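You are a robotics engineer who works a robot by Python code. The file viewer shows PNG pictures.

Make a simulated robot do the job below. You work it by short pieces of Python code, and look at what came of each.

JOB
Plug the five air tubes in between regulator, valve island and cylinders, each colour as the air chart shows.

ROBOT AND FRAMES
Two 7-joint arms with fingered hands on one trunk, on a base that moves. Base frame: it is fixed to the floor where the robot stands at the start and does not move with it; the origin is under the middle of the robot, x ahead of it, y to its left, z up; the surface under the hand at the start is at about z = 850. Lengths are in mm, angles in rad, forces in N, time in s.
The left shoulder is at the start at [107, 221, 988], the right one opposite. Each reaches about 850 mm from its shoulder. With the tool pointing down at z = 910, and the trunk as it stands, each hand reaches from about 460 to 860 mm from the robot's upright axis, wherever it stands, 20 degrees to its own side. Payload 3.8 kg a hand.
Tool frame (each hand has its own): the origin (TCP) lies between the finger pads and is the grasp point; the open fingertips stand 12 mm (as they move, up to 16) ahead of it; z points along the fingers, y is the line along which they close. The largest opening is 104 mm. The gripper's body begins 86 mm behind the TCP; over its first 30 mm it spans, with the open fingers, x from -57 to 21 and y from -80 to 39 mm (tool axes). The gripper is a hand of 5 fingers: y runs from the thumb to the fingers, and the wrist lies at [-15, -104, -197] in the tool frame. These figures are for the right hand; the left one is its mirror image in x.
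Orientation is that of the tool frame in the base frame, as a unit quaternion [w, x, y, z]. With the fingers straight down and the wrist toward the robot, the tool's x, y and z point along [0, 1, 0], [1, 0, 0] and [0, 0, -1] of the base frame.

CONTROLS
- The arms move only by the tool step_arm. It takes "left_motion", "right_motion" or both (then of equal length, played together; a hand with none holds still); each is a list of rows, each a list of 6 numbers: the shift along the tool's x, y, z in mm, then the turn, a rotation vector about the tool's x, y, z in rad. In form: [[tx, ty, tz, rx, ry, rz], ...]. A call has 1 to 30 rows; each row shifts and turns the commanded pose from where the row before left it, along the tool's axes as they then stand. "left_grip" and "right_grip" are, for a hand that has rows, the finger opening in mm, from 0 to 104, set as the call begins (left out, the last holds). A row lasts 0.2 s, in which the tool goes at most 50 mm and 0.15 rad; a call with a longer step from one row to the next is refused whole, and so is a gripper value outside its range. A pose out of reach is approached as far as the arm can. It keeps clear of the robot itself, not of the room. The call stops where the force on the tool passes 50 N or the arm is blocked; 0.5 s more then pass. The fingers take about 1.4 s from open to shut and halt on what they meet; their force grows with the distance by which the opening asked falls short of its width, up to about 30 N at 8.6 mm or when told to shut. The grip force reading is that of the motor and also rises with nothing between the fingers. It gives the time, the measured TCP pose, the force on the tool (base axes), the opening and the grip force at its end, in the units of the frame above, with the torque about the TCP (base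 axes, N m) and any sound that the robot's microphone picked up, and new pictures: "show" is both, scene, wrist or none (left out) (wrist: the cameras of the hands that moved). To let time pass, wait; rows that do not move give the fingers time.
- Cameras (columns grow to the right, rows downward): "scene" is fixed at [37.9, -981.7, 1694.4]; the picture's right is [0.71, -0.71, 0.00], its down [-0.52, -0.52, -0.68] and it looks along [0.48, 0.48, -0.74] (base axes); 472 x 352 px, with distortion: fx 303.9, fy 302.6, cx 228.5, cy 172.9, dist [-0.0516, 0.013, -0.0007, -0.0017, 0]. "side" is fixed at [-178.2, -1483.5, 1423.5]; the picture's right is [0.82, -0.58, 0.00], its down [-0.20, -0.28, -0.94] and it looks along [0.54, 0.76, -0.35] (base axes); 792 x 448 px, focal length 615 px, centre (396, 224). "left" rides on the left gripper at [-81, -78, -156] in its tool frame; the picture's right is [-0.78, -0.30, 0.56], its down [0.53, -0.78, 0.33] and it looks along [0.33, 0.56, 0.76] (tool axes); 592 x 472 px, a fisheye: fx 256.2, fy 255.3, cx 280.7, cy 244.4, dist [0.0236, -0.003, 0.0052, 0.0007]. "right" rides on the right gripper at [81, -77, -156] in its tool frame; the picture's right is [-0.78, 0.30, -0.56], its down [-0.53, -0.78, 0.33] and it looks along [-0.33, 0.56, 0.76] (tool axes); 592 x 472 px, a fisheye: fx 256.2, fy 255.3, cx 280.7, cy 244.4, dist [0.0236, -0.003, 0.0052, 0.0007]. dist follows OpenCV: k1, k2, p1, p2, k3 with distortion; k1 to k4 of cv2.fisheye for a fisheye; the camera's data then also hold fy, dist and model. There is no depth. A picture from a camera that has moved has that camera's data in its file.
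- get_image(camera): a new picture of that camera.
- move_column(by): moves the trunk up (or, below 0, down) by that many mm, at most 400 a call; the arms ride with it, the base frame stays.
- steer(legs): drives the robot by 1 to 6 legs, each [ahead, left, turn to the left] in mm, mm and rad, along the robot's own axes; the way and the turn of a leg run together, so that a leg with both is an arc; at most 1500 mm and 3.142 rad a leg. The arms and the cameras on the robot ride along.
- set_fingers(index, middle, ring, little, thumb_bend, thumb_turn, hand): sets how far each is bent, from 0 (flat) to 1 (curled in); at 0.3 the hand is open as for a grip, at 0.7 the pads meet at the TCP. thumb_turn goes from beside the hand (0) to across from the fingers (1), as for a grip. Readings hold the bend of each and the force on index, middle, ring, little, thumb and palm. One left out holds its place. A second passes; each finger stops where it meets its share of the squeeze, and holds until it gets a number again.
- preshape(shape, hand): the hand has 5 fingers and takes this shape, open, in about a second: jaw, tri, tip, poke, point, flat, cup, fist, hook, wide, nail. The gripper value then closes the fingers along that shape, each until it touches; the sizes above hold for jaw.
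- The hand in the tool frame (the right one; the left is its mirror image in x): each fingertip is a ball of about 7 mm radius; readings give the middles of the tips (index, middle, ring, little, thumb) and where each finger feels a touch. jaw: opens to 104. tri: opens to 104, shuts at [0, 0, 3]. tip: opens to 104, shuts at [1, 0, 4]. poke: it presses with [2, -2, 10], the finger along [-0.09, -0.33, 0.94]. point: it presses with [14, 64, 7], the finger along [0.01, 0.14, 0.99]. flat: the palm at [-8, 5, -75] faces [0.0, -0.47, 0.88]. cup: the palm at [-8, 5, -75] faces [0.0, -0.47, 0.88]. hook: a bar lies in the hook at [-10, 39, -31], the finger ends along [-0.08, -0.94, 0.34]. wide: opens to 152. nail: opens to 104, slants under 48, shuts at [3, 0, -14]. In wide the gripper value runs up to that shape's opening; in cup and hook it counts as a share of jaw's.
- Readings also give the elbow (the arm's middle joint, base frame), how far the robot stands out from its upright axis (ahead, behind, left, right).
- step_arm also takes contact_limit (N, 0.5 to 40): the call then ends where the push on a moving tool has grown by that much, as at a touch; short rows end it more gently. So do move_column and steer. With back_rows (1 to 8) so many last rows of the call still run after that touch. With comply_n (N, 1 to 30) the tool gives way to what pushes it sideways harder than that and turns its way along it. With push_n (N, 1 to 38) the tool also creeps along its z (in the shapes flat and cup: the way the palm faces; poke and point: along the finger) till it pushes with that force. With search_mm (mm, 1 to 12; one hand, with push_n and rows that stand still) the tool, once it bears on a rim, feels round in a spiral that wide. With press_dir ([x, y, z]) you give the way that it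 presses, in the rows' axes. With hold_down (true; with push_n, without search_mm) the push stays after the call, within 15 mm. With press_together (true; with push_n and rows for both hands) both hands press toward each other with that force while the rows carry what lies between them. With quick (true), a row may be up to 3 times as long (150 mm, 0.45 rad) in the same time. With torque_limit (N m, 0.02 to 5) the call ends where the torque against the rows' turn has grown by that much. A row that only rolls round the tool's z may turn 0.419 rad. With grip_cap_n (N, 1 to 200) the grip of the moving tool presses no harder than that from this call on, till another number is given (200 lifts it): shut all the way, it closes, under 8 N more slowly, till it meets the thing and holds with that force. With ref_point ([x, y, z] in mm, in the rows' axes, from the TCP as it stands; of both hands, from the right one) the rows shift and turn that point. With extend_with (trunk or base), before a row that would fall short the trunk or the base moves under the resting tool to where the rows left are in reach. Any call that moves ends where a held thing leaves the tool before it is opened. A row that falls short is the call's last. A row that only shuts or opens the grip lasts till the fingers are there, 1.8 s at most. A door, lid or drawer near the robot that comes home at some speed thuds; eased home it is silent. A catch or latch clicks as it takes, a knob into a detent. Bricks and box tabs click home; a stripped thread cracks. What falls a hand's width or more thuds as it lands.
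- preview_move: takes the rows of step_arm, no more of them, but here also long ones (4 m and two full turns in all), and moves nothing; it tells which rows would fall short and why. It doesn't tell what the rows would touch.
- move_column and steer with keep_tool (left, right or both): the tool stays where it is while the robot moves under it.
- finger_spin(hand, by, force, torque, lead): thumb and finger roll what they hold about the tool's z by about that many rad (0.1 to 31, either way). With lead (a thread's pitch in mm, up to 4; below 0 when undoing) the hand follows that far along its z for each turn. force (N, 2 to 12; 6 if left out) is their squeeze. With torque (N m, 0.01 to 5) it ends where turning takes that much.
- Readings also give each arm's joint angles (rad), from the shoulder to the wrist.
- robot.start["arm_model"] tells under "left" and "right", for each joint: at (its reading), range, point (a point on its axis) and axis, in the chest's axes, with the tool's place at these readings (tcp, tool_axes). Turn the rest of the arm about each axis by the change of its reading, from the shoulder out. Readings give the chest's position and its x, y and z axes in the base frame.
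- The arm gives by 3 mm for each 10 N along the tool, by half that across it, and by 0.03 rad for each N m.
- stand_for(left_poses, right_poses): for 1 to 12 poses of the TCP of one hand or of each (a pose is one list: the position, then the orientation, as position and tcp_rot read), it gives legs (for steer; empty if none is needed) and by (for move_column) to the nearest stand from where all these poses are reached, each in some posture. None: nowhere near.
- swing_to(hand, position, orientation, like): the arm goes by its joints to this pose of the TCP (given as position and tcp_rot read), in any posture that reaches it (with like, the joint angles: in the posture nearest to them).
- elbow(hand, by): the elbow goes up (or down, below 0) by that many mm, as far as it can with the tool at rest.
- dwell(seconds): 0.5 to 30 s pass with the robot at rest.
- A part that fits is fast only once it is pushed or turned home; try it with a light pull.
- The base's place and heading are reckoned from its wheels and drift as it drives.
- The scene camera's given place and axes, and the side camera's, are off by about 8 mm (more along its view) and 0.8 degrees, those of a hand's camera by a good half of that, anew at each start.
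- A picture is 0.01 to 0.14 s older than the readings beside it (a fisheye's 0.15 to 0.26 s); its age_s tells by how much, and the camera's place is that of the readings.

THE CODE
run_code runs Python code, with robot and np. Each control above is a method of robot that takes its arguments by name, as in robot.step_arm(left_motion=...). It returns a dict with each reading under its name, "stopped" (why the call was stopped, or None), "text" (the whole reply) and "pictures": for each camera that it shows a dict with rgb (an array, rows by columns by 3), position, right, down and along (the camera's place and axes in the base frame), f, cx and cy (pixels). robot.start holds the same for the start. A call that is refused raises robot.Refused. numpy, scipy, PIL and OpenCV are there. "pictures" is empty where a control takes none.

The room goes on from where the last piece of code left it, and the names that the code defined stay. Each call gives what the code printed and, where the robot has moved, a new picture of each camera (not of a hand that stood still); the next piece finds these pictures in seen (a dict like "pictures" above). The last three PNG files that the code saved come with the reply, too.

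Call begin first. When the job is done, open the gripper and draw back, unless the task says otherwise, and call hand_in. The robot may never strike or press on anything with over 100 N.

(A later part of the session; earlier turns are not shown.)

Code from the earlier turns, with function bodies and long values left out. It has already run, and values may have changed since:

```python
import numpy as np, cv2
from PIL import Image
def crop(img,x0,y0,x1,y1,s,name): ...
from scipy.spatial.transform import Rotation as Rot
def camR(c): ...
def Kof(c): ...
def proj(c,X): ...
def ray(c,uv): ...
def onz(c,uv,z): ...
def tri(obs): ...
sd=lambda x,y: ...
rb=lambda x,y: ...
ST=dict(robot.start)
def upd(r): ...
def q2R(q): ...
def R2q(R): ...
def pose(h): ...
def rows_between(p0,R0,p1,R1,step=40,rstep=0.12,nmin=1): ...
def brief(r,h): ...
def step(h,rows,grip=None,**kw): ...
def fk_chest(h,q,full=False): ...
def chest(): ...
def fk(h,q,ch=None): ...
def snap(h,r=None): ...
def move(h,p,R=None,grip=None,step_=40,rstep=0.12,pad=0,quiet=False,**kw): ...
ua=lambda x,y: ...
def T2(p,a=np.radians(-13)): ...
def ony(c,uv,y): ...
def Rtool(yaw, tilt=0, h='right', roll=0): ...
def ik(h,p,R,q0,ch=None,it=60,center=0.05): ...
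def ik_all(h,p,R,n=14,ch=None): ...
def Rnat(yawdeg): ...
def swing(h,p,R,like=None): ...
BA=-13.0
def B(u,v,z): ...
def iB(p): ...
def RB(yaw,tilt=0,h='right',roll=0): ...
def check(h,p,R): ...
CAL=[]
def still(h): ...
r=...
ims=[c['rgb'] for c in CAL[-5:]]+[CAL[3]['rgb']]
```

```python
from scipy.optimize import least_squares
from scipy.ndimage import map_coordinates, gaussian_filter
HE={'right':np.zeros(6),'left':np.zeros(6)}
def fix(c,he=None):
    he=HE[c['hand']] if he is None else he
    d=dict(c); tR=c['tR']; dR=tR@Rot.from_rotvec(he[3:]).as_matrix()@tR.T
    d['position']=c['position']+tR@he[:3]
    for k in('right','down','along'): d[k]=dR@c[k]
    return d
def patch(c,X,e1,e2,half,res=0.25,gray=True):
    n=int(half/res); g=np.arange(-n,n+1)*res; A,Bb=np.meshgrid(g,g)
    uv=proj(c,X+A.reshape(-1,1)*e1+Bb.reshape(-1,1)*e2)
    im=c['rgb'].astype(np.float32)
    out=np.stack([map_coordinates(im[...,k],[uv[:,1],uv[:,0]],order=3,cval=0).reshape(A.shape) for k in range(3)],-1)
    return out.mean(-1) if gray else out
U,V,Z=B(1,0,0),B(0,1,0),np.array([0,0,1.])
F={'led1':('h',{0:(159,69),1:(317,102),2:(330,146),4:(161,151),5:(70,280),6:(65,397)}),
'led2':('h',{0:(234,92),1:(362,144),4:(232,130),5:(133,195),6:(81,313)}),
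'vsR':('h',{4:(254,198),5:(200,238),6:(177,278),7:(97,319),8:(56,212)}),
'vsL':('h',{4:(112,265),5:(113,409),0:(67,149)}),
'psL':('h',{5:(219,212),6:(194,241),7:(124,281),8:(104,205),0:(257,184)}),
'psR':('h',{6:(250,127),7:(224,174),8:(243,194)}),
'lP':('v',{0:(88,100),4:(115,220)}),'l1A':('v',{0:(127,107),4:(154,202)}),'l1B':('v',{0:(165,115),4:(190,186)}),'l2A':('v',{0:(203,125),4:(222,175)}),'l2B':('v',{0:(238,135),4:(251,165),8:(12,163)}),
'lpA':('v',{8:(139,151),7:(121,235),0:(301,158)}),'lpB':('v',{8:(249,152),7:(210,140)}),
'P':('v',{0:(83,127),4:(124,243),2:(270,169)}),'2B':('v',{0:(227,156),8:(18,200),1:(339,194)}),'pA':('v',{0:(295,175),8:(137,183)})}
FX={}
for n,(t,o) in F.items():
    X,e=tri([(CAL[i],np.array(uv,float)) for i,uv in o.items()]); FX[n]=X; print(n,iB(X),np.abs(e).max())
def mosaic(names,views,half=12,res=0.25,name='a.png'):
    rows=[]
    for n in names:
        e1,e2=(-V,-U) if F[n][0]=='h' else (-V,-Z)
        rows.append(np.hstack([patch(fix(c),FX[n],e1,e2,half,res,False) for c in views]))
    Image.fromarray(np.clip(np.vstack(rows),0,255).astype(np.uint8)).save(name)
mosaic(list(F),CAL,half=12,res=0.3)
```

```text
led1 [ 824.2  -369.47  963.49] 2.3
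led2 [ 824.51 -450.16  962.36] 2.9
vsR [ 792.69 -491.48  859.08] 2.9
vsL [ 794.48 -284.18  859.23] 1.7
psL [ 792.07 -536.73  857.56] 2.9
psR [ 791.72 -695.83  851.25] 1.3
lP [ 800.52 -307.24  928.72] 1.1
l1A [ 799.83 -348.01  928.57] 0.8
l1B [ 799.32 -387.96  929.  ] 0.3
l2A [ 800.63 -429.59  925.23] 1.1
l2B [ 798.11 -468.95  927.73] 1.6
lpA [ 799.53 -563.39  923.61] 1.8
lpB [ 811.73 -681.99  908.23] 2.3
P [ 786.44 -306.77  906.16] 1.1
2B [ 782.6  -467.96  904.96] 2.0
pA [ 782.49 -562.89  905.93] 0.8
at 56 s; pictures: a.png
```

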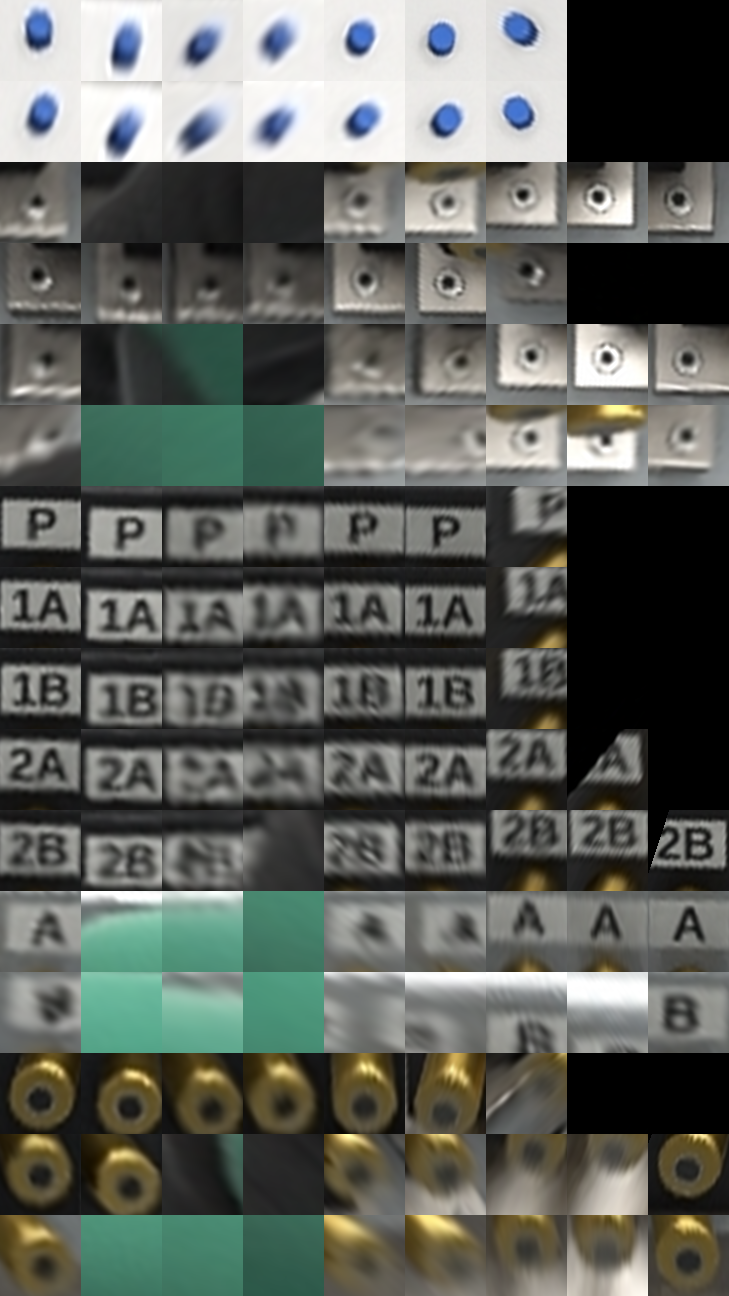

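```python
def ba(obs,X0,views,he0=np.zeros(6),free=True):
    names=[n for n in obs if len(obs[n])>=2]
    def res(x):
        he=x[:6]*[1,1,1,.01,.01,.01] if free else he0; cs=[fix(c,he) for c in views]; out=[]
        for k,n in enumerate(names):
            for i,uv in obs[n].items(): out.append(proj(cs[i],x[6+3*k:9+3*k])[0]-uv)
        return np.r_[np.concatenate(out),x[:3]/15,x[3:6]/2]
    x0=np.r_[he0/[1,1,1,.01,.01,.01],np.concatenate([X0[n] for n in names])]
    s=least_squares(res,x0,loss='soft_l1',f_scale=0.5)
    r=res(s.x)[:-6]; cov=np.linalg.pinv(s.jac.T@s.jac)*np.mean(r**2)
    print('rms',np.sqrt(np.mean(r**2)),'max',np.abs(r).max(),'n',len(r)//2,'he',s.x[:6],'sd',np.sqrt(np.diag(cov))[:6])
    return (s.x[:6]*[1,1,1,.01,.01,.01] if free else he0),{n:s.x[6+3*k:9+3*k] for k,n in enumerate(names)}
obs={n:{i:np.array(uv,float) for i,uv in o.items()} for n,(t,o) in F.items()}
HE['right'],FX=ba(obs,FX,CAL)
def ncc(P_,T_,res):
    m=cv2.matchTemplate(P_.astype(np.float32),T_.astype(np.float32),cv2.TM_CCOEFF_NORMED); j,i=np.unravel_index(m.argmax(),m.shape)
    if min(i,j)==0 or i==m.shape[1]-1 or j==m.shape[0]-1: return 0,0,0
    di=.5*(m[j,i-1]-m[j,i+1])/(m[j,i-1]-2*m[j,i]+m[j,i+1]-1e-9); dj=.5*(m[j-1,i]-m[j+1,i])/(m[j-1,i]-2*m[j,i]+m[j+1,i]-1e-9)
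    return m.max(),(i+di-(m.shape[1]-1)/2)*res,(j+dj-(m.shape[0]-1)/2)*res
def disc(r0,half,res=0.25,bl=0.7):
    n=int(half/res); g=np.arange(-n,n+1)*res; A,Bb=np.meshgrid(g,g); return gaussian_filter((np.hypot(A,Bb)>r0).astype(np.float32),bl/res)
def axes(n): return (-V,-U) if F[n][0]=='h' else (-V,-Z)
def facing(c,X,nrm): d=c['position']-X; return d@nrm/np.linalg.norm(d),np.linalg.norm(d)
def match(n,X,views,srch=4):
    e1,e2=axes(n); nrm=Z if F[n][0]=='h' else -U; cs=[fix(c) for c in views]; o={}
    if n.startswith('led'): T_=disc(4,6.5); half=6.5
    elif n[1]=='s': T_=disc(1.7,3.2,bl=.6); half=3.2
    elif n[0]=='l':
        i0=REF[n]; half=9; T_=patch(cs[i0],X,e1,e2,half)
    else: T_=disc(3.8,6); half=6
    for i,c in enumerate(cs):
        f,d=facing(c,X,nrm); uv=proj(c,X)[0]
        if f<(0.55 if n.startswith('led') else 0.3) or d/256/f>2.3 or not(8<uv[0]<584 and 8<uv[1]<464) or np.hypot(uv[0]-281,uv[1]-244)>288: continue
        pp=patch(c,X,e1,e2,half+srch,gray=False); pp=pp[...,0] if (n.startswith('led') or n in PORTN) else pp.mean(-1)
        s,a,b=ncc(pp,T_,.25)
        if s>0.8: o[i]=proj(c,X+a*e1+b*e2)[0]
    return o
PORTN=['OUT','sA','sB','P','1A','1B','2A','2B','pA','pB']
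REF={'lP':0,'l1A':0,'l1B':0,'l2A':0,'l2B':0,'lpA':8,'lpB':8}
for k,n in enumerate(['1A','1B','2A']): FX[n]=FX['P']+(FX['2B']-FX['P'])*(k+1)/4; F[n]=('v',{})
FX['pB']=tri([(fix(CAL[8]),(243,177)),(fix(CAL[0]),(345,190)),(fix(CAL[7]),(216,171))])[0]; F['pB']=('v',{})
FX['lpB']=FX['pB']+FX['lpA']-FX['pA']
for it in range(3):
    obs={n:match(n,FX[n],CAL) for n in F}
    HE['right'],X=ba(obs,FX,CAL,HE['right']); FX.update(X)
for n in F: print(n,iB(FX[n]),list(obs[n]))
mosaic(list(F),CAL,half=12,res=0.3)
```

```text
rms 0.960571445633774 max 4.224316646152374 n 51 he [ 4.62  0.51 -1.18  0.04 -2.5  -0.24] sd [2.03 1.59 4.04 0.8  0.69 0.62]
Traceback (most recent call last):
  File "code16", line 45, in <module>
    obs={n:match(n,FX[n],CAL) for n in F}
           ~~~~~^^^^^^^^^^^^^
  File "code16", line 28, in match
    elif n[1]=='s': T_=disc(1.7,3.2,bl=.6); half=3.2
         ~^^^
IndexError: string index out of range
at 56 s; pictures: none, as the robot has not moved
```

```python
def match(n,X,views,srch=4):
    e1,e2=axes(n); nrm=Z if F[n][0]=='h' else -U; cs=[fix(c) for c in views]; o={}
    if n.startswith('led'): T_=disc(4,6.5); half=6.5
    elif n in PORTN: T_=disc(3.8,6); half=6
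    elif n[1]=='s': T_=disc(1.7,3.2,bl=.6); half=3.2
    else:
        i0=REF[n]; half=9; T_=patch(fix(CAL[i0]),X,e1,e2,half)
    for i,c in enumerate(cs):
        f,d=facing(c,X,nrm); uv=proj(c,X)[0]
        if f<(0.55 if n.startswith('led') else 0.3) or d/256/f>2.3 or not(8<uv[0]<584 and 8<uv[1]<464) or np.hypot(uv[0]-281,uv[1]-244)>288: continue
        pp=patch(c,X,e1,e2,half+srch,gray=False); pp=pp[...,0] if (n.startswith('led') or n in PORTN) else pp.mean(-1)
        s,a,b=ncc(pp,T_,.25)
        if s>0.8: o[i]=proj(c,X+a*e1+b*e2)[0]
    return o
for it in range(3):
    obs={n:match(n,FX[n],CAL) for n in F}
    HE['right'],X=ba(obs,FX,CAL,HE['right']); FX.update(X)
for n in F: print(n,iB(FX[n]),list(obs[n]))
mosaic(list(F),CAL,half=12,res=0.35)
```

```text
rms 0.3708132778011059 max 1.5644378372831795 n 62 he [ 3.97  3.01  0.97  0.37 -2.4   0.04] sd [0.45 0.4  0.73 0.21 0.18 0.15]
rms 0.40910408803034776 max 1.5869448247224227 n 68 he [ 3.97  3.12  1.27  0.36 -2.34  0.06] sd [0.48 0.42 0.77 0.22 0.19 0.15]
rms 0.4090536170239201 max 1.589949078596419 n 68 he [ 3.98  3.12  1.27  0.36 -2.35  0.06] sd [0.48 0.42 0.77 0.22 0.19 0.15]
led1 [ 825.37 -370.08  960.98] [0, 4, 5, 6]
led2 [ 824.24 -450.56  961.71] [4, 5, 6]
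vsR [ 791.75 -491.96  860.29] [0, 4, 5, 6, 7, 8]
vsL [ 792.99 -287.84  860.05] [0, 1, 3, 4, 5, 6]
psL [ 791.07 -538.9   861.12] [0, 4, 5, 6, 7, 8]
psR [ 790.55 -691.1   859.67] [6, 8]
lP [ 800.39 -309.06  925.85] [0, 1, 2, 3, 4, 5]
l1A [ 799.8  -350.13  925.91] [0, 1, 2, 4, 5]
l1B [ 799.66 -390.14  926.07] [0, 1, 4, 5]
l2A [ 799.17 -431.23  925.01] [0, 1, 4, 5]
l2B [ 799.81 -471.58  925.01] [0, 1, 6, 8]
lpA [ 798.88 -564.9   926.02] [0, 6, 7, 8]
lpB [ 800.68 -662.23  926.86] [8]
P [ 784.72 -309.73  902.72] [0, 1, 2, 4]
2B [ 783.67 -469.99  903.01] [0, 1, 8]
pA [ 781.03 -561.8   910.27] []
1A [ 784.94 -349.72  902.01] [0, 1, 4]
1B [ 783.99 -389.88  902.87] [0, 1]
2A [ 783.75 -429.92  902.93] [0, 1]
pB [ 783.1  -661.37  910.11] []
at 56 s; pictures: a.png
```

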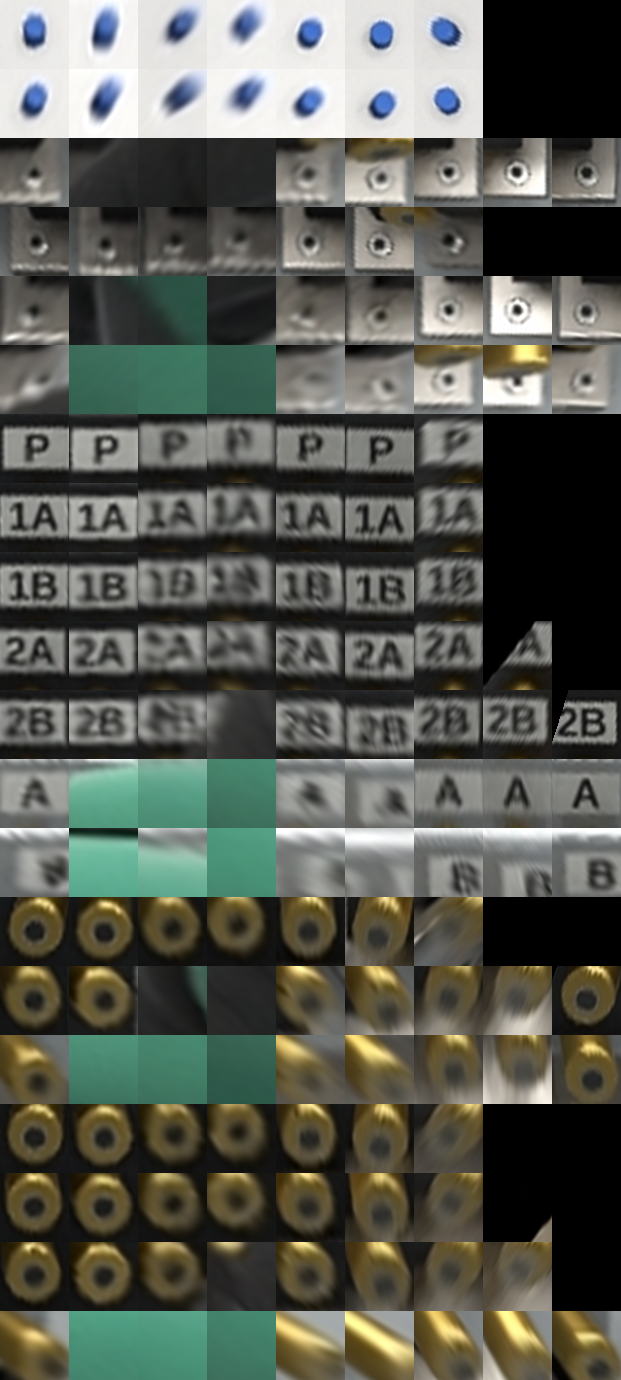

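```python
FX['pA']=B(783,-564.5,903); FX['pB']=B(782.5,-664,903)
for n in('pA','pB'):
    o=match(n,FX[n],CAL); print(n,o)
    for i,uv in o.items(): print(i,iB(onz(fix(CAL[i]),uv,902.8)))
BA=-13.35; U,V=B(1,0,0),B(0,1,0)
for n in PORTN[3:]: print(n,iB(FX[n]))
def top(c,u,v,half,z=861,res=0.25,grid=10):
    im=np.clip(patch(fix(c),B(u,v,z),-V,-U,half,res,False),0,255).astype(np.uint8).copy(); n=im.shape[0]//2
    for a in np.arange(np.ceil((v-half)/grid)*grid,v+half,grid):
        x=int(round(n-(a-v)/res)); cv2.line(im,(x,0),(x,8),(255,255,255),1)
        if a%(2*grid)==0: cv2.putText(im,'%d'%a,(x-18,22),0,0.4,(255,255,255),1)
    for a in np.arange(np.ceil((u-half)/grid)*grid,u+half,grid):
        y=int(round(n-(a-u)/res)); cv2.line(im,(0,y),(8,y),(255,255,255),1)
        if a%(2*grid)==0: cv2.putText(im,'%d'%a,(10,y+4),0,0.4,(255,255,255),1)
    return im
move('right',B(570,-690,915),RB(20),pad=2); ca=still('right')
Image.fromarray(np.hstack([top(ca,615,-640,60,res=.2),top(CAL[8],615,-640,60,res=.2)])).save('a.png')
```

```text
pA {8: array([137.12, 185.06])}
8 [ 783.1  -564.64  902.8 ]
pB {}
P [ 786.6  -304.94  902.72]
1A [ 787.06 -344.92  902.01]
1B [ 786.36 -385.09  902.87]
2A [ 786.37 -425.13  902.93]
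2B [ 786.53 -465.19  903.01]
pA [ 786.43 -559.71  903.  ]
pB [ 786.54 -659.21  903.  ]
right t 57.5 p [ 394.9 -804.4  914.5] err [-0.38 -1.43 -0.5 ] rerr 0.004 F [0.4, 0.3, -0.1] op 59.3 stop: None
at 58 s; pictures: scene, right, side, a.png
```

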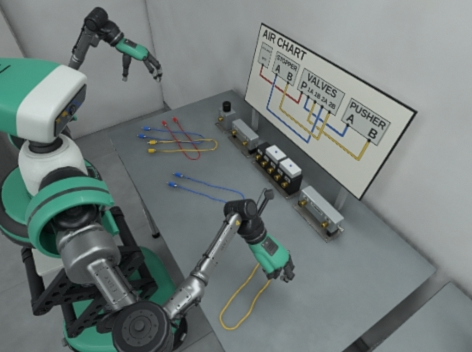

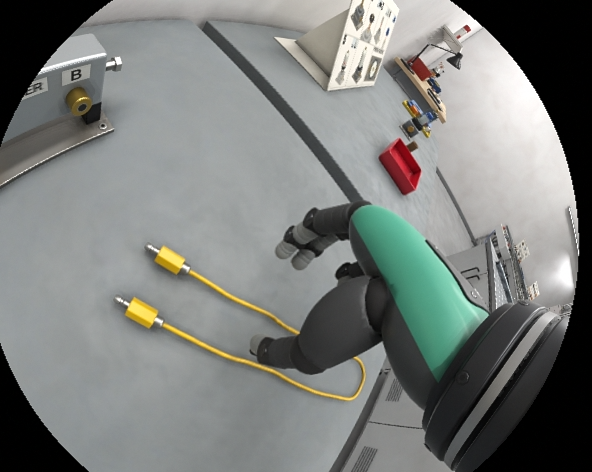

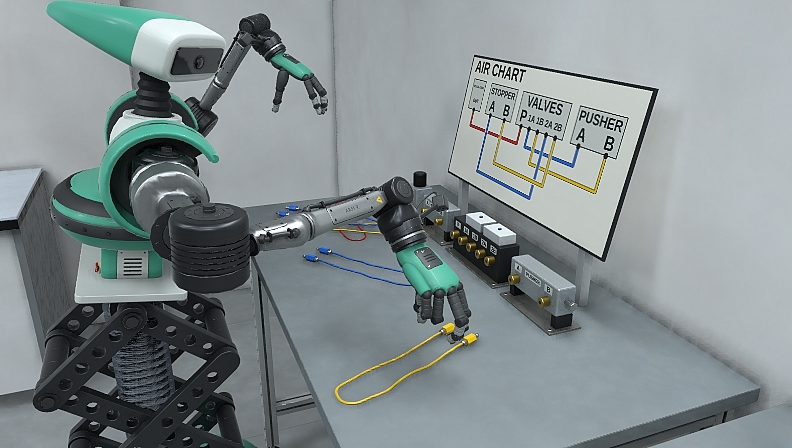

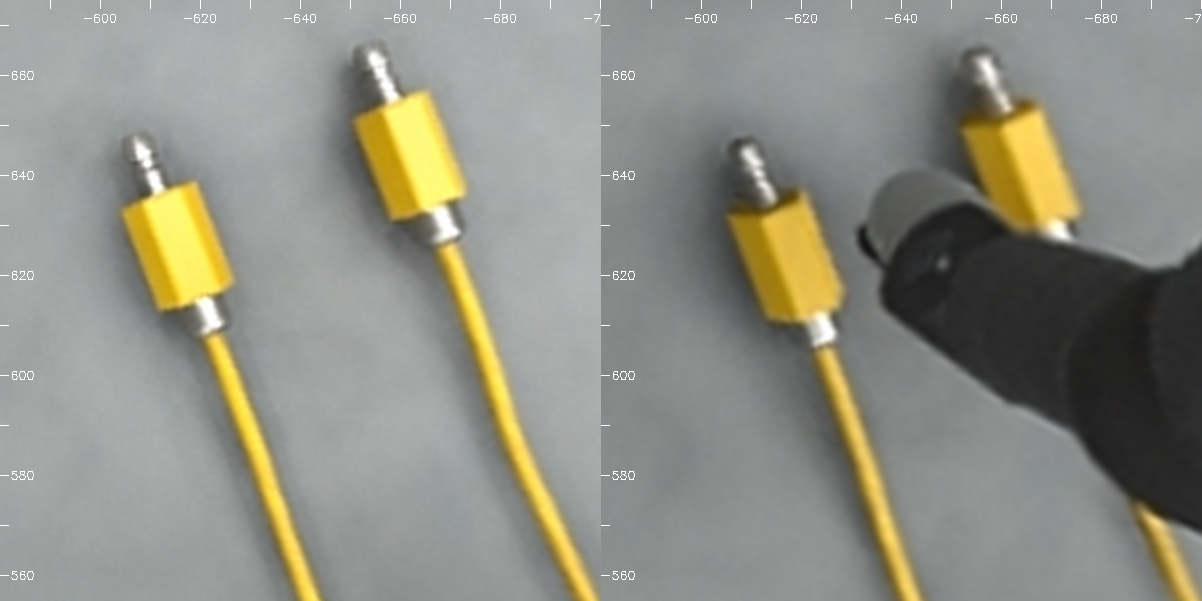

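```python
from scipy.spatial import ConvexHull
def colmask(rgb,col):
    r,g,b=[rgb[...,k].astype(float) for k in range(3)]; s=(r+g+b)/3+15
    if col=='y': return np.clip(((r+g)/2-b)/s/0.95,0,1)
    if col=='b': return np.clip((b-r+0)/s/1.15-0.05,0,1)
    return np.clip((r-(g+b)/2)/s/1.2,0,1)
def basis(n,up=Z):
    n=n/np.linalg.norm(n); a=np.cross(up,n); a/=np.linalg.norm(a); return n,a,np.cross(n,a)
def hexv(C,n,roll=0,L=20,Rr=8.08):
    n,a,b=basis(n); t=roll+np.arange(6)*np.pi/3; ring=Rr*(np.cos(t)[:,None]*a+np.sin(t)[:,None]*b)
    return np.vstack([C+n*L/2+ring,C-n*L/2+ring])
def sdf_poly(pts,xy):
    eq=ConvexHull(pts).equations; return (xy@eq[:,:2].T+eq[:,2]).max(1)
def fit_table(c,col,u,v,yaw,z,free=False):
    c=fix(c); m=colmask(c['rgb'],col)
    x=np.array([u,v,yaw,20,8.08,0.])
    for it in range(2):
        C=B(x[0],x[1],z); p0=proj(c,C)[0]; rad=17*256/np.linalg.norm(C-c['position'])*1.1
        yy,xx=np.mgrid[0:m.shape[0],0:m.shape[1]]; sel=np.hypot(xx-p0[0],yy-p0[1])<rad; xy=np.c_[xx[sel],yy[sel]].astype(float); mm=m[sel]
        def res(y):
            a=np.radians(BA+y[2]); d=sdf_poly(proj(c,hexv(B(y[0],y[1],z),np.array([np.cos(a),np.sin(a),0]),y[5] if free else 0,y[3] if free else 20.6,y[4] if free else 8.3)),xy)
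            return np.r_[1/(1+np.exp(np.clip(d/(1.2 if it==0 else .45),-30,30)))-mm,.01*(y[3:]-[20,8.08,0])]
        s=least_squares(res,x,loss='soft_l1',f_scale=0.3,diff_step=None,x_scale=[1,1,5,1,1,.1]); x=s.x
    return x
def draw_plug(im,c,C,n,x0,y0,s,roll=0):
    pp=lambda X:[tuple(np.round(((q-[x0,y0])+.5)*s-.5).astype(int)) for q in proj(c,X)]
    hv=pp(hexv(C,n,roll))
    for i in range(6):
        for a,b in((i,(i+1)%6),(6+i,6+(i+1)%6),(i,i+6)): cv2.line(im,hv[a],hv[b],(255,0,255),1)
    ax=pp([C-n*17,C+n*23,C+n*19.5]); cv2.line(im,ax[0],ax[1],(0,255,0),1); cv2.circle(im,ax[2],int(3.5*256/np.linalg.norm(C+n*19.5-c['position'])*s),(0,255,0),1)
def zoom(c,X,half=35,s=8,plugs=()):
    p=np.round(proj(c,X)[0]).astype(int); x0,y0=p-half
    pad=np.pad(c['rgb'],((200,200),(200,200),(0,0)))
    im=cv2.resize(pad[y0+200:y0+200+2*half,x0+200:x0+200+2*half],None,fx=s,fy=s,interpolation=cv2.INTER_CUBIC)
    for pl_ in plugs: draw_plug(im,c,pl_[0],pl_[1],x0,y0,s,pl_[2] if len(pl_)>2 else 0)
    return im,(x0,y0,s)
for z in(860,862,864):
    print(z,fit_table(ca,'y',626,-615,20,z,True),fit_table(CAL[8],'y',626,-615,20,z,True))
print(fit_table(ca,'y',644,-662,20,862,True))
upd(robot.preshape(shape='tip',hand='right'))
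move('right',B(570,-560,885),RB(20,20),grip=14,pad=4)
r=move('right',B(570,-560,855),RB(20,20),contact_limit=2.5,step_=2)
r=upd(robot.dwell(seconds=0.5)); p,R=pose('right'); print(r['right_mean force'],[p+R@np.array(t) for t in r['right_fingertips']],r['right_finger forces'])
print(r['text'])
move('right',B(570,-560,900),RB(20,20),grip=36)
```

```text
860 [ 625.82 -615.33   21.18   22.06    8.07   -0.14] [ 623.43 -617.05   20.92   20.12    8.08   -0.05]
862 [ 625.82 -615.12   21.14   21.84    8.     -0.07] [ 623.96 -616.22   21.09   19.83    8.13    0.01]
864 [ 625.8  -614.89   21.14   21.63    7.92   -0.07] [ 624.47 -615.39   21.09   19.65    8.06    0.01]
[ 643.75 -661.06   21.19   21.78    7.65   -0.19]
right t 61.0 p [ 425.5 -676.1  887.6] err [0.21 0.38 2.6 ] rerr 0.005 F [-0.5, 0.2, 0.4] op 13.7 stop: None
right t 64.3 p [ 425.7 -676.6  862.4] err [ 0.41 -0.12  7.4 ] rerr 0.005 F [-0.4, -0.5, -0.1] op 15.0 stop: stopped in row 14 (right hand): the force on the tool changed by as much as was asked; the commanded pose now lies on the row's line, as far along as the tool got
[0.08, -0.12, 0.04] [array([ 430.15, -689.72,  859.35]), array([ 402.76, -675.72,  902.75]), array([ 383.11, -674.49,  905.99]), array([ 371.02, -675.54,  907.42]), array([ 426.13, -661.19,  859.22])] [0.1, 0.1, 0.1, 0.0, 0.0, 0.1]
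clock: 64.8
left_position: [513.3, -88.8, 1149.1]
left_tcp_rot: [0.0, 0.931, 0.365, -0.001]
left_wrist_force: [-0.2, 0.7, -0.1]
left_mean force: [0.17, 0.2, -0.03]
left_wrist_torque: [0.01, -0.01, -0.01]
left_opening: 104.1
left_grip_force: 0.1
left_shape: jaw
left_bend: [0.3, 0.3, 0.3, 0.3, 0.3, 0.97]
left_finger forces: [0.1, 0.0, 0.0, 0.0, 0.0, 0.0]
left_fingertips: [[-5.9, 58.1, 2.7], [11.0, 58.5, 4.7], [27.1, 59.6, 0.4], [42.6, 56.4, -18.4], [0.2, -58.6, 1.5]]
left_joint angles: [1.22, 1.175, -0.234, 2.101, 1.696, -1.777, 0.225]
left_elbow: [342.3, 181.5, 1098.7]
right_position: [426.9, -677.2, 862.6]
right_tcp_rot: [-0.009, 0.983, 0.055, 0.174]
right_wrist_force: [-0.2, -0.1, 0.1]
right_mean force: [0.08, -0.12, 0.04]
right_wrist_torque: [0.0, 0.01, 0.04]
right_opening: 15.6
right_grip_force: 0.1
right_shape: tip
right_bend: [0.65, 0.93, 0.95, 0.96, 0.64, 1.0]
right_finger forces: [0.1, 0.1, 0.1, 0.0, 0.0, 0.1]
right_fingertips: [[0.6, 12.8, 3.7], [-8.6, -4.1, -45.9], [-25.7, -7.5, -55.6], [-36.6, -7.8, -61.1], [-0.2, -16.0, 3.5]]
right_joint angles: [1.442, 1.431, -1.592, 2.363, 0.614, -1.562, 2.386]
right_elbow: [76.5, -777.2, 1111.1]
trunk travel left (down, up): [-211.0, 246.0]
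robot x, y, heading: [66.2, -256.9, -0.22]
stands out: [482.0, 380.0, 566.0, 573.0]
chest position: [81.5, -258.6, 1137.4]
chest axes: [[0.9643, -0.2123, -0.1583], [0.215, 0.9766, 0.0], [0.1545, -0.0341, 0.9874]]
right t 65.4 p [ 423.5 -674.   899.8] err [-1.79  2.48 -0.2 ] rerr 0.006 F [-0.4, -0.1, 0.1] op 33.4 stop: None
at 65 s; pictures: scene, right, side
```

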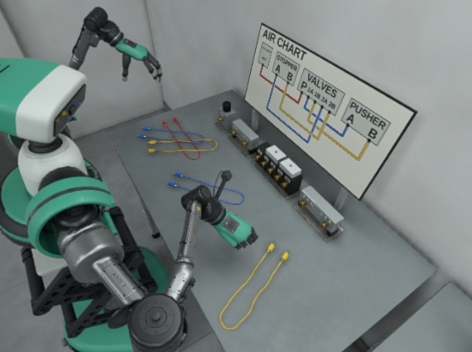

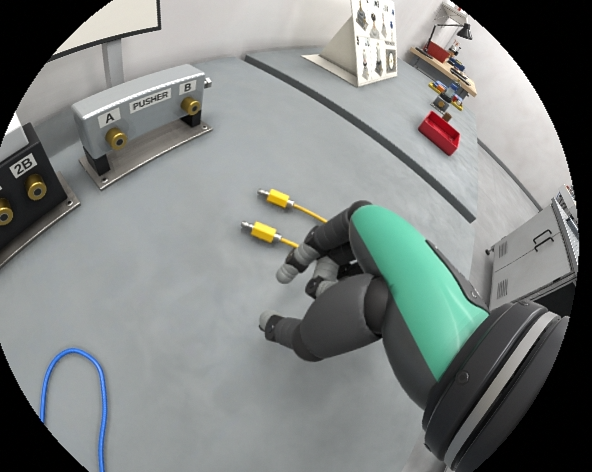

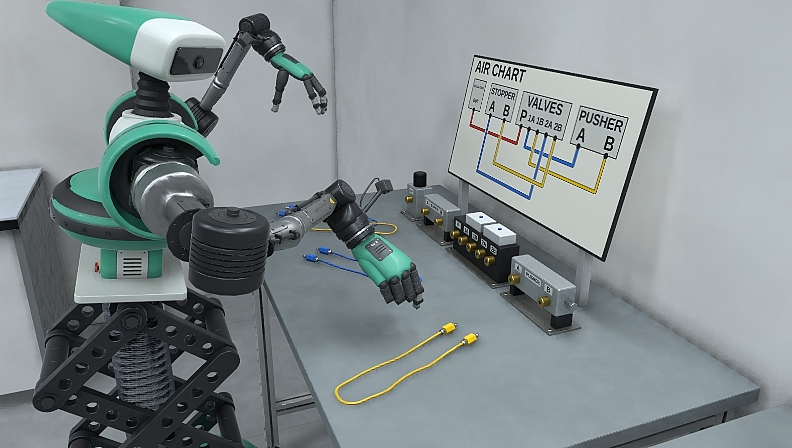

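```python
CAL.append(ca); CAL.append(still('right'))
def handpts(h):
    P_=[(0,0,10,3),(0,25,4,8),(0,-25,4,8),(5,45,-35,14),(-15,40,-35,14),(-45,25,-45,14),(10,35,-85,16),(-48,25,-80,16),(0,-42,-50,14),(0,-50,-90,22),(-15,-45,-120,48),(-15,-75,-160,45),(-15,-104,-197,45),(81,-77,-156,28)]
    P_=np.array(P_,float)
    if h=='left': P_[:,0]*=-1
    return P_
def clear(h,p,R,skip=0):
    P_=handpts(h)[skip:]; X=np.array([iB(p+R@a[:3]) for a in P_]); r=P_[:,3]
    dt=X[:,2]-852-r
    dd=np.hypot(np.maximum(800-X[:,0],0),np.maximum(X[:,2]-966,0))-r
    db=(np.maximum(885+(X[:,2]-980)*0.19,885)-X[:,0])-r
    return dt.min(),dd.min(),db.min()
def pathclear(h,p1,R1,skip=0):
    p0,R0=pose(h); rv=Rot.from_matrix(R0.T@R1).as_rotvec()
    return np.array([clear(h,p0+(p1-p0)*t,R0@Rot.from_rotvec(rv*t).as_matrix(),skip) for t in np.linspace(0,1,15)]).min(0)
NV=[(690,-600,930,15,50,10),(700,-520,930,45,40,-20),(660,-560,930,70,-30,0),(670,-520,930,90,-25,-35),(670,-440,925,85,10,-40),(650,-480,950,125,0,-10),(700,-420,925,40,0,35),(690,-450,930,0,10,40)]
n0=len(CAL)
for u,v,z,yaw,tilt,roll in NV:
    p,R=B(u,v,z),RB(yaw,tilt,roll=roll); cl=pathclear('right',p,R); t=check('right',p,R).split('\n')[0]
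    print(cl,t[:150])
    if cl.min()<20 or 'every row' not in t: continue
    r=move('right',p,R,pad=2); robot.dwell(seconds=1); CAL.append(still('right')); print(ST['right_joint angles'],ST['right_elbow'],pose('right')[0]-p)
    if r['stopped']: break
ims=[cv2.resize(c['rgb'],None,fx=.7,fy=.7,interpolation=cv2.INTER_AREA) for c in CAL[n0:]]; ims+=[ims[0]*0]*(8-len(ims))
Image.fromarray(np.vstack([np.hstack(ims[:4]),np.hstack(ims[4:])])).save('a.png')
```

```text
[ 36.1   92.78 177.78] every row is in reach
right t 67.6 p [ 532.5 -742.6  929.2] err [-0.32  0.51 -0.8 ] rerr 0.006 F [-0.2, 0.5, 0.5] op 36.5 stop: None
[1.424, 1.478, -1.47, 2.129, 0.531, -1.107, 2.658] [63.6, -778.5, 1116.6] [-0.32  0.71 -0.9 ]
[ 53.83  72.83 157.83] every row is in reach
right t 71.0 p [ 562.1 -669.4  929.5] err [ 1.08 -1.82 -0.5 ] rerr 0.008 F [0.2, -0.5, -0.5] op 36.5 stop: None
[1.436, 1.386, -1.604, 2.189, 0.065, -1.011, 2.323] [87.6, -774.9, 1109.6] [ 1.08 -2.12 -0.5 ]
[ 57.95  71.42 156.42] every row is in reach
right t 75.2 p [ 512.7 -697.2  932.1] err [-0.16  0.06  2.1 ] rerr 0.011 F [0.1, 0.1, -0.3] op 36.5 stop: None
[1.714, 1.014, -1.623, 1.904, 0.764, -1.717, 1.031] [195.6, -752.9, 1129.9] [ 0.14 -0.14  2.2 ]
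[ 52.69  76.07 161.07] every row is in reach
right t 78.5 p [ 532.4 -658.1  929.1] err [ 0.57  2.55 -0.9 ] rerr 0.006 F [0.2, 0.7, -0.4] op 36.5 stop: None
[1.611, 1.23, -1.824, 2.279, -0.056, -1.407, 1.422] [136.5, -769.4, 1108.5] [ 0.17  2.45 -1.2 ]
[ 45.91  97.38 181.63] every row is in reach
right t 81.7 p [ 549.4 -584.1  923.3] err [-0.9  -1.29 -1.7 ] rerr 0.009 F [-0.3, -0.6, 0.3] op 36.5 stop: None
[1.496, 1.321, -1.77, 2.302, -0.248, -0.969, 1.881] [104.4, -773.5, 1104.0] [-0.7  -1.29 -2.1 ]
[ 43.91 100.65 184.97] every row is in reach
right t 85.2 p [ 522.1 -618.9  950.7] err [ 0.5  -1.79  0.7 ] rerr 0.009 F [-0.1, -1.0, -0.8] op 36.4 stop: None
[1.848, 1.417, -1.709, 2.019, 1.566, -0.719, 0.009] [85.8, -775.6, 1139.0] [ 0.5  -1.49  0.3 ]
[ 47.38  27.42 100.2 ] every row is in reach
right t 90.0 p [ 582.9 -569.1  927.1] err [-1.21  1.18  2.1 ] rerr 0.008 F [0.7, -0.3, -0.5] op 36.4 stop: None
[1.897, 0.705, -1.785, 1.333, 1.689, -1.497, 1.492] [271.1, -699.7, 1165.8] [-1.01  0.98  2.  ]
[ 49.29  28.66 101.36] every row is in reach
right t 93.5 p [ 567.6 -596.1  929. ] err [ 0.15  1.06 -1.  ] rerr 0.006 F [-0.2, 0.6, -0.1] op 36.4 stop: None
[1.913, 0.986, -1.78, 1.672, 1.613, -1.367, 2.372] [203.1, -745.7, 1161.8] [-0.05  0.96 -1.1 ]
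at 95 s; pictures: scene, right, side, a.png
```

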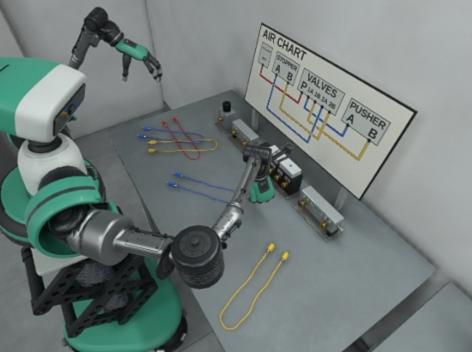

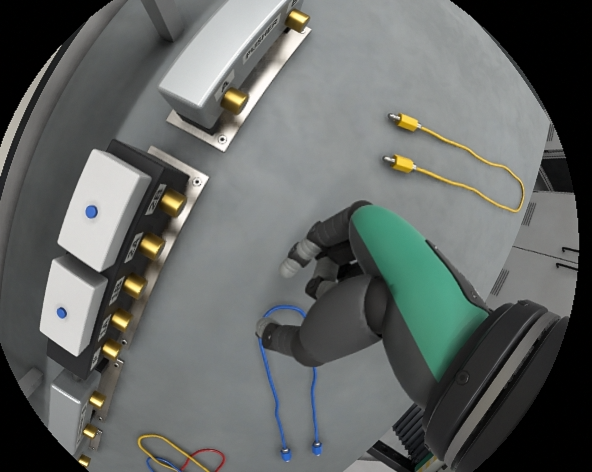

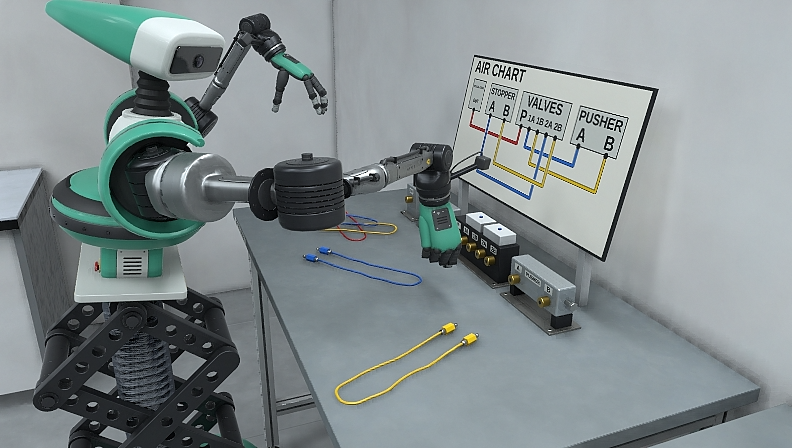

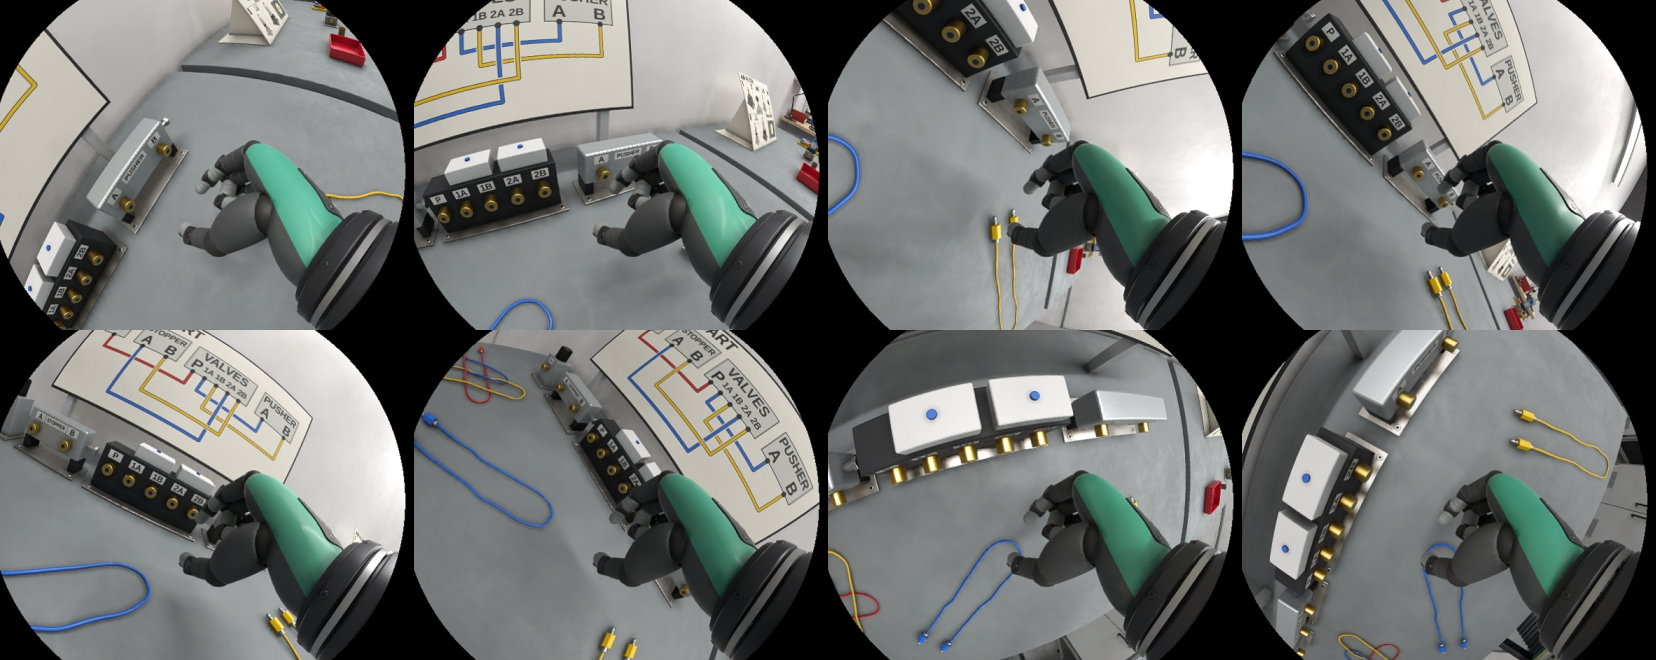

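```python
for it in range(3):
    obs={n:match(n,FX[n],CAL,srch=6 if it==0 else 4) for n in F}
    HE['right'],X=ba(obs,FX,CAL,HE['right']); FX.update(X)
for n in F: print(n,iB(FX[n]),list(obs[n]))
for i,c in enumerate(CAL):
    e=np.array([proj(fix(c),FX[n])[0]-obs[n][i] for n in F if i in obs[n] and len(obs[n])>1])
    if len(e): print(i,len(e),e.mean(0),e.std(0))
for z in(858,861,864):
    print(z,[fit_table(c,'y',626,-615,20,z)[:3] for c in (ca,CAL[8],CAL[10],CAL[13],CAL[18])])
```

```text
rms 0.5061459520045498 max 1.534775371279892 n 154 he [ 2.05  3.77  3.7   0.29 -1.67  0.06] sd [0.36 0.32 0.24 0.12 0.12 0.09]
rms 0.5012348235068301 max 1.527845851270314 n 153 he [ 2.03  3.72  3.69  0.27 -1.65  0.07] sd [0.36 0.32 0.24 0.12 0.12 0.09]
rms 0.5008905566003156 max 1.527419525206568 n 153 he [ 2.03  3.71  3.7   0.27 -1.65  0.07] sd [0.36 0.32 0.24 0.12 0.12 0.09]
led1 [ 827.24 -365.7   959.55] [0, 4, 5, 6, 17, 18]
led2 [ 826.88 -445.67  959.39] [4, 5, 6, 17, 18]
vsR [ 795.13 -487.38  858.05] [0, 4, 5, 6, 7, 8, 10, 13, 18]
vsL [ 795.87 -283.37  857.78] [0, 1, 3, 4, 5, 6, 12, 18]
psL [ 794.67 -534.33  858.53] [0, 4, 5, 6, 7, 8, 11, 12, 13, 17, 18]
psR [ 793.82 -684.67  859.8 ] [6, 8, 9, 11]
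lP [ 802.85 -303.95  922.83] [0, 1, 2, 3, 4, 5, 12, 14, 15, 16]
l1A [ 802.42 -345.72  922.19] [0, 1, 2, 4, 5, 12, 14, 15, 16]
l1B [ 802.32 -386.03  922.4 ] [0, 1, 4, 5, 11, 12, 14, 15, 16]
l2A [ 802.19 -426.98  921.08] [0, 1, 4, 5, 11, 12, 13, 14, 15, 16]
l2B [ 802.52 -466.72  922.33] [0, 1, 5, 6, 8, 10, 11, 12, 13, 14, 15]
lpA [ 802.46 -559.4   922.19] [0, 6, 7, 8, 10, 11, 12, 13, 14]
lpB [ 800.72 -652.95  928.34] [8, 9, 10, 11]
P [ 787.19 -305.55  900.77] [0, 1, 2, 4, 12, 14, 15, 16]
2B [ 786.74 -465.52  900.53] [0, 1, 8, 10, 11, 12, 13, 14, 15]
pA [ 786.63 -560.41  900.05] [8, 10, 11, 12, 13, 14]
1A [ 787.1  -345.53  900.61] [0, 1, 4, 12, 14, 15, 16]
1B [ 786.37 -385.67  900.91] [0, 1, 12, 14, 15, 16]
2A [ 786.42 -425.52  900.86] [0, 1, 11, 12, 13, 14, 15, 16]
pB [ 785.8  -659.59  900.84] [9, 10, 11, 16]
0 15 [-0.31  0.28] [0.09 0.13]
1 11 [ 0.02 -0.35] [0.17 0.12]
2 3 [-0.14  0.17] [0.05 0.1 ]
3 2 [0.32 1.1 ] [0.12 0.01]
4 11 [ 0.67 -0.16] [0.24 0.16]
5 10 [-1.06  0.35] [0.31 0.36]
6 8 [ 0.83 -0.03] [0.2  0.13]
7 3 [ 0.01 -0.09] [0.07 0.06]
8 8 [-0.61  0.37] [0.16 0.21]
9 3 [0.63 0.36] [0.26 0.29]
10 7 [ 0.64 -0.66] [0.42 0.32]
11 11 [ 0.05 -0.06] [0.44 0.15]
12 14 [-0.   -0.37] [0.16 0.23]
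13 8 [0.11 0.03] [0.17 0.09]
14 12 [ 0.19 -0.51] [0.18 0.3 ]
15 10 [-0.69  0.74] [0.12 0.11]
16 9 [0.24 0.22] [0.07 0.33]
17 3 [ 0.38 -0.14] [0.09 0.1 ]
18 5 [-0.73  0.  ] [0.39 0.06]
858 [array([ 625.59, -616.24,   21.15]), array([ 624.08, -617.43,   20.6 ]), array([ 623.46, -615.75,   21.18]), array([ 623.8 , -617.02,   19.42]), array([ 622.53, -617.91,   21.3 ])]
861 [array([ 625.55, -615.92,   21.31]), array([ 624.84, -616.22,   20.3 ]), array([ 622.7 , -613.87,   21.16]), array([ 624.12, -613.02,   17.43]), array([ 624.05, -616.47,   21.13])]
864 [array([ 625.53, -615.58,   21.32]), array([ 625.59, -615.02,   20.03]), array([ 621.95, -611.98,   21.08]), array([ 624.42, -609.01,   15.32]), array([ 625.55, -615.03,   20.97])]
at 95 s; pictures: none, as the robot has not moved
```

```python
PORT={n:iB(FX[n]) for n in PORTN[3:]}
for n in PORT: PORT[n][0]=786.6; PORT[n][2]=900.7
PORT['pB'][1]=-660.3
ZP=858.5; MID=np.array([0.5,-0.7,3.1])
def goto(h,p,R,tol=0.6,n=3,grip=None,**kw):
    p=np.array(p,float)
    for i in range(n):
        r=move(h,p,R,grip=grip,pad=3,quiet=True,**kw)
        p1,R1=pose(h); er=np.linalg.norm(Rot.from_matrix(R.T@R1).as_rotvec())
        if r['stopped'] or (np.linalg.norm(p1-p)<tol and er<0.008): break
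    print('goto t',r['clock'],'uvz',iB(p1),'err',iB(p1-p),'rerr %.3f'%er,'F',iB(r.get(h+'_mean force',r[h+'_wrist_force'])),'op',r[h+'_opening'],'n',i+1,'stop:',r['stopped'])
    return r
def safe(h,p,R,skip=0,m=8):
    cl=pathclear(h,p,R,skip); t=check(h,p,R).split('\n')[0]
    if cl.min()<m or 'every row' not in t: raise RuntimeError(str(cl)+t)
TILT=20
R=RB(21,TILT); p=B(600,-678,900)
move('right',B(640,-560,930),RB(10,20,roll=10)); safe('right',p,R); goto('right',p,R,grip=32)
c=still('right'); f=fit_table(c,'y',642,-662,21,ZP); print(f)
def nvec(yaw): a=np.radians(BA+yaw); return np.array([np.cos(a),np.sin(a),0])
Image.fromarray(zoom(fix(c),B(f[0],f[1],ZP),40,8,[(B(f[0],f[1],ZP),nvec(f[2]))])[0]).save('a.png')
```

```text
right t 96.6 p [ 491.4 -694.1  931.6] err [-2.   -1.46  1.6 ] rerr 0.006 F [0.1, 1.1, 0.5] op 36.4 stop: None
goto t 99.8 uvz [ 600.88 -676.23  898.5 ] err [ 0.88  1.77 -1.5 ] rerr 0.006 F [0.19 0.02 0.  ] op 30.5 n 3 stop: None
[ 642.81 -662.73   20.18   20.      8.08    0.  ]
at 100 s; pictures: scene, right, side, a.png
```

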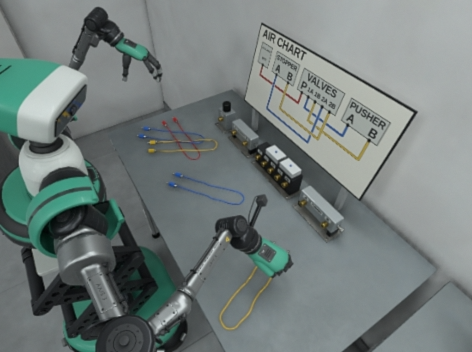

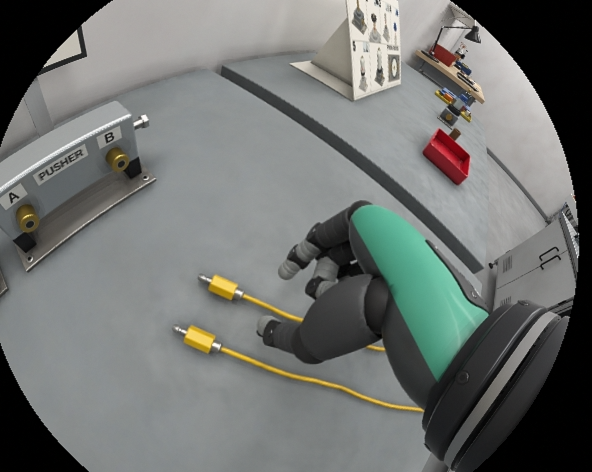

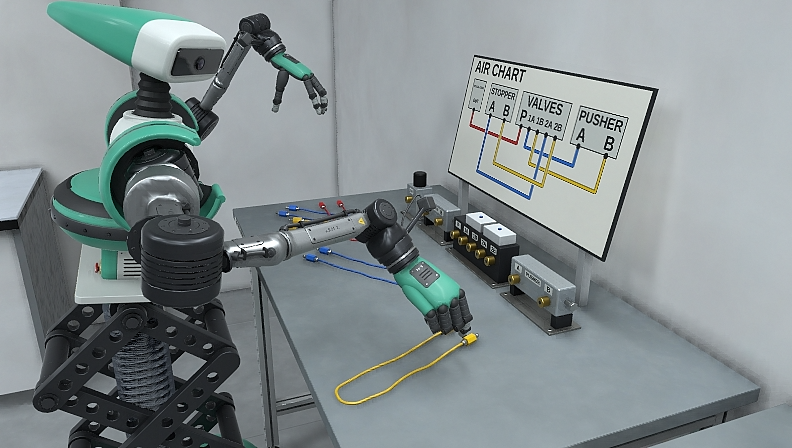

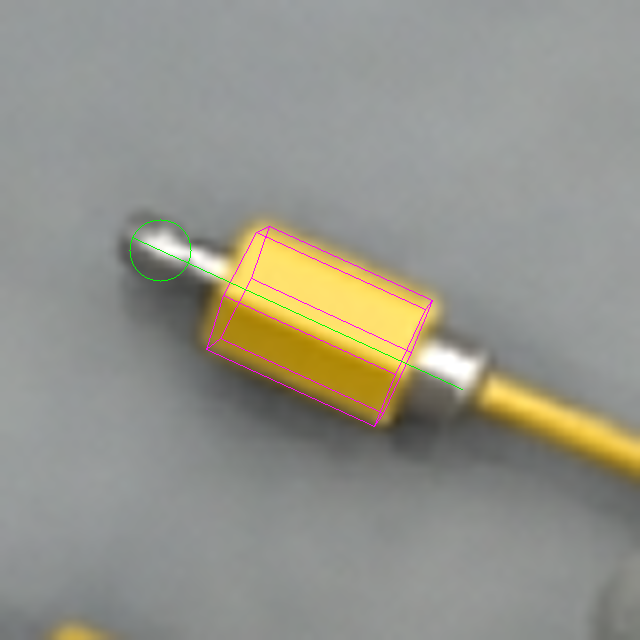

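```python
print(np.array([c['tR'].T@(c['position']-c['tp']) for c in CAL[:8]]))
def shift(h,d,n=1,pad=3,grip=None,**kw): # d in bench axes
    R=pose(h)[1]; t=R.T@B(*d)/n
    return step(h,[[float(a) for a in t]+[0,0,0]]*n+[[0.]*6]*pad,grip,**kw)
p0=iB(pose('right')[0]); acc=np.zeros(3)
for d in [(0,0,0),(0,2,0),(0,2,0),(0,-2,0),(0,-2,0),(0,0,2),(0,0,2),(0,0,-2),(0,0,-2),(2,0,0),(2,0,0),(-2,0,0),(-2,0,0)]:
    r=shift('right',d); acc+=d; a=iB(pose('right')[0])-p0; upd(robot.dwell(seconds=1)); print(d,acc,a,iB(pose('right')[0])-p0,r['right_elbow'])
```

```text
[[  80.41  -77.81 -157.35]
 [  80.93  -75.26 -155.18]
 [  80.95  -77.53 -156.95]
 [  83.88  -77.12 -155.18]
 [  83.73  -75.59 -156.43]
 [  80.95  -76.18 -157.16]
 [  82.71  -77.66 -155.49]
 [  80.75  -77.41 -156.76]]
(0, 0, 0) [0. 0. 0.] [ 0.02 -0.1   0.  ] [ 0.02 -0.1   0.  ] [12.2, -772.0, 1117.6]
(0, 2, 0) [0. 2. 0.] [ 0.04  1.14 -0.5 ] [ 0.14  1.16 -0.4 ] [13.2, -770.7, 1119.0]
(0, 2, 0) [0. 4. 0.] [1.36 4.23 0.5 ] [1.46 4.25 0.5 ] [15.4, -774.2, 1119.8]
(0, -2, 0) [0. 2. 0.] [0.07 1.45 0.8 ] [0.16 1.48 0.8 ] [13.3, -771.6, 1119.1]
(0, -2, 0) [0. 0. 0.] [-0.1  -0.02  1.5 ] [-0.12  0.07  1.4 ] [12.4, -770.3, 1117.8]
(0, 0, 2) [0. 0. 2.] [ 0.85 -0.11  4.4 ] [ 0.82 -0.01  4.4 ] [12.3, -771.1, 1117.0]
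(0, 0, 2) [0. 0. 4.] [-0.35 -0.7   4.4 ] [-0.45 -0.72  4.3 ] [12.3, -771.1, 1117.0]
(0, 0, -2) [0. 0. 2.] [1.31 0.11 2.5 ] [1.33 0.01 2.5 ] [12.2, -770.0, 1116.9]
(0, 0, -2) [0. 0. 0.] [ 0.79 -1.15  0.1 ] [ 0.79 -1.15  0.2 ] [12.2, -770.0, 1116.9]
(2, 0, 0) [2. 0. 0.] [1.65 0.39 0.4 ] [1.58 0.27 0.4 ] [13.8, -773.7, 1119.8]
(2, 0, 0) [4. 0. 0.] [ 4.23  0.39 -0.2 ] [ 4.25  0.29 -0.1 ] [19.0, -769.1, 1118.6]
(-2, 0, 0) [2. 0. 0.] [ 2.44 -1.17  1.1 ] [ 2.51 -1.05  1.  ] [15.6, -771.0, 1119.5]
(-2, 0, 0) [0. 0. 0.] [ 1.08 -1.08  0.9 ] [ 1.18 -1.06  1.  ] [10.9, -769.0, 1118.1]
at 125 s; pictures: scene, side
```

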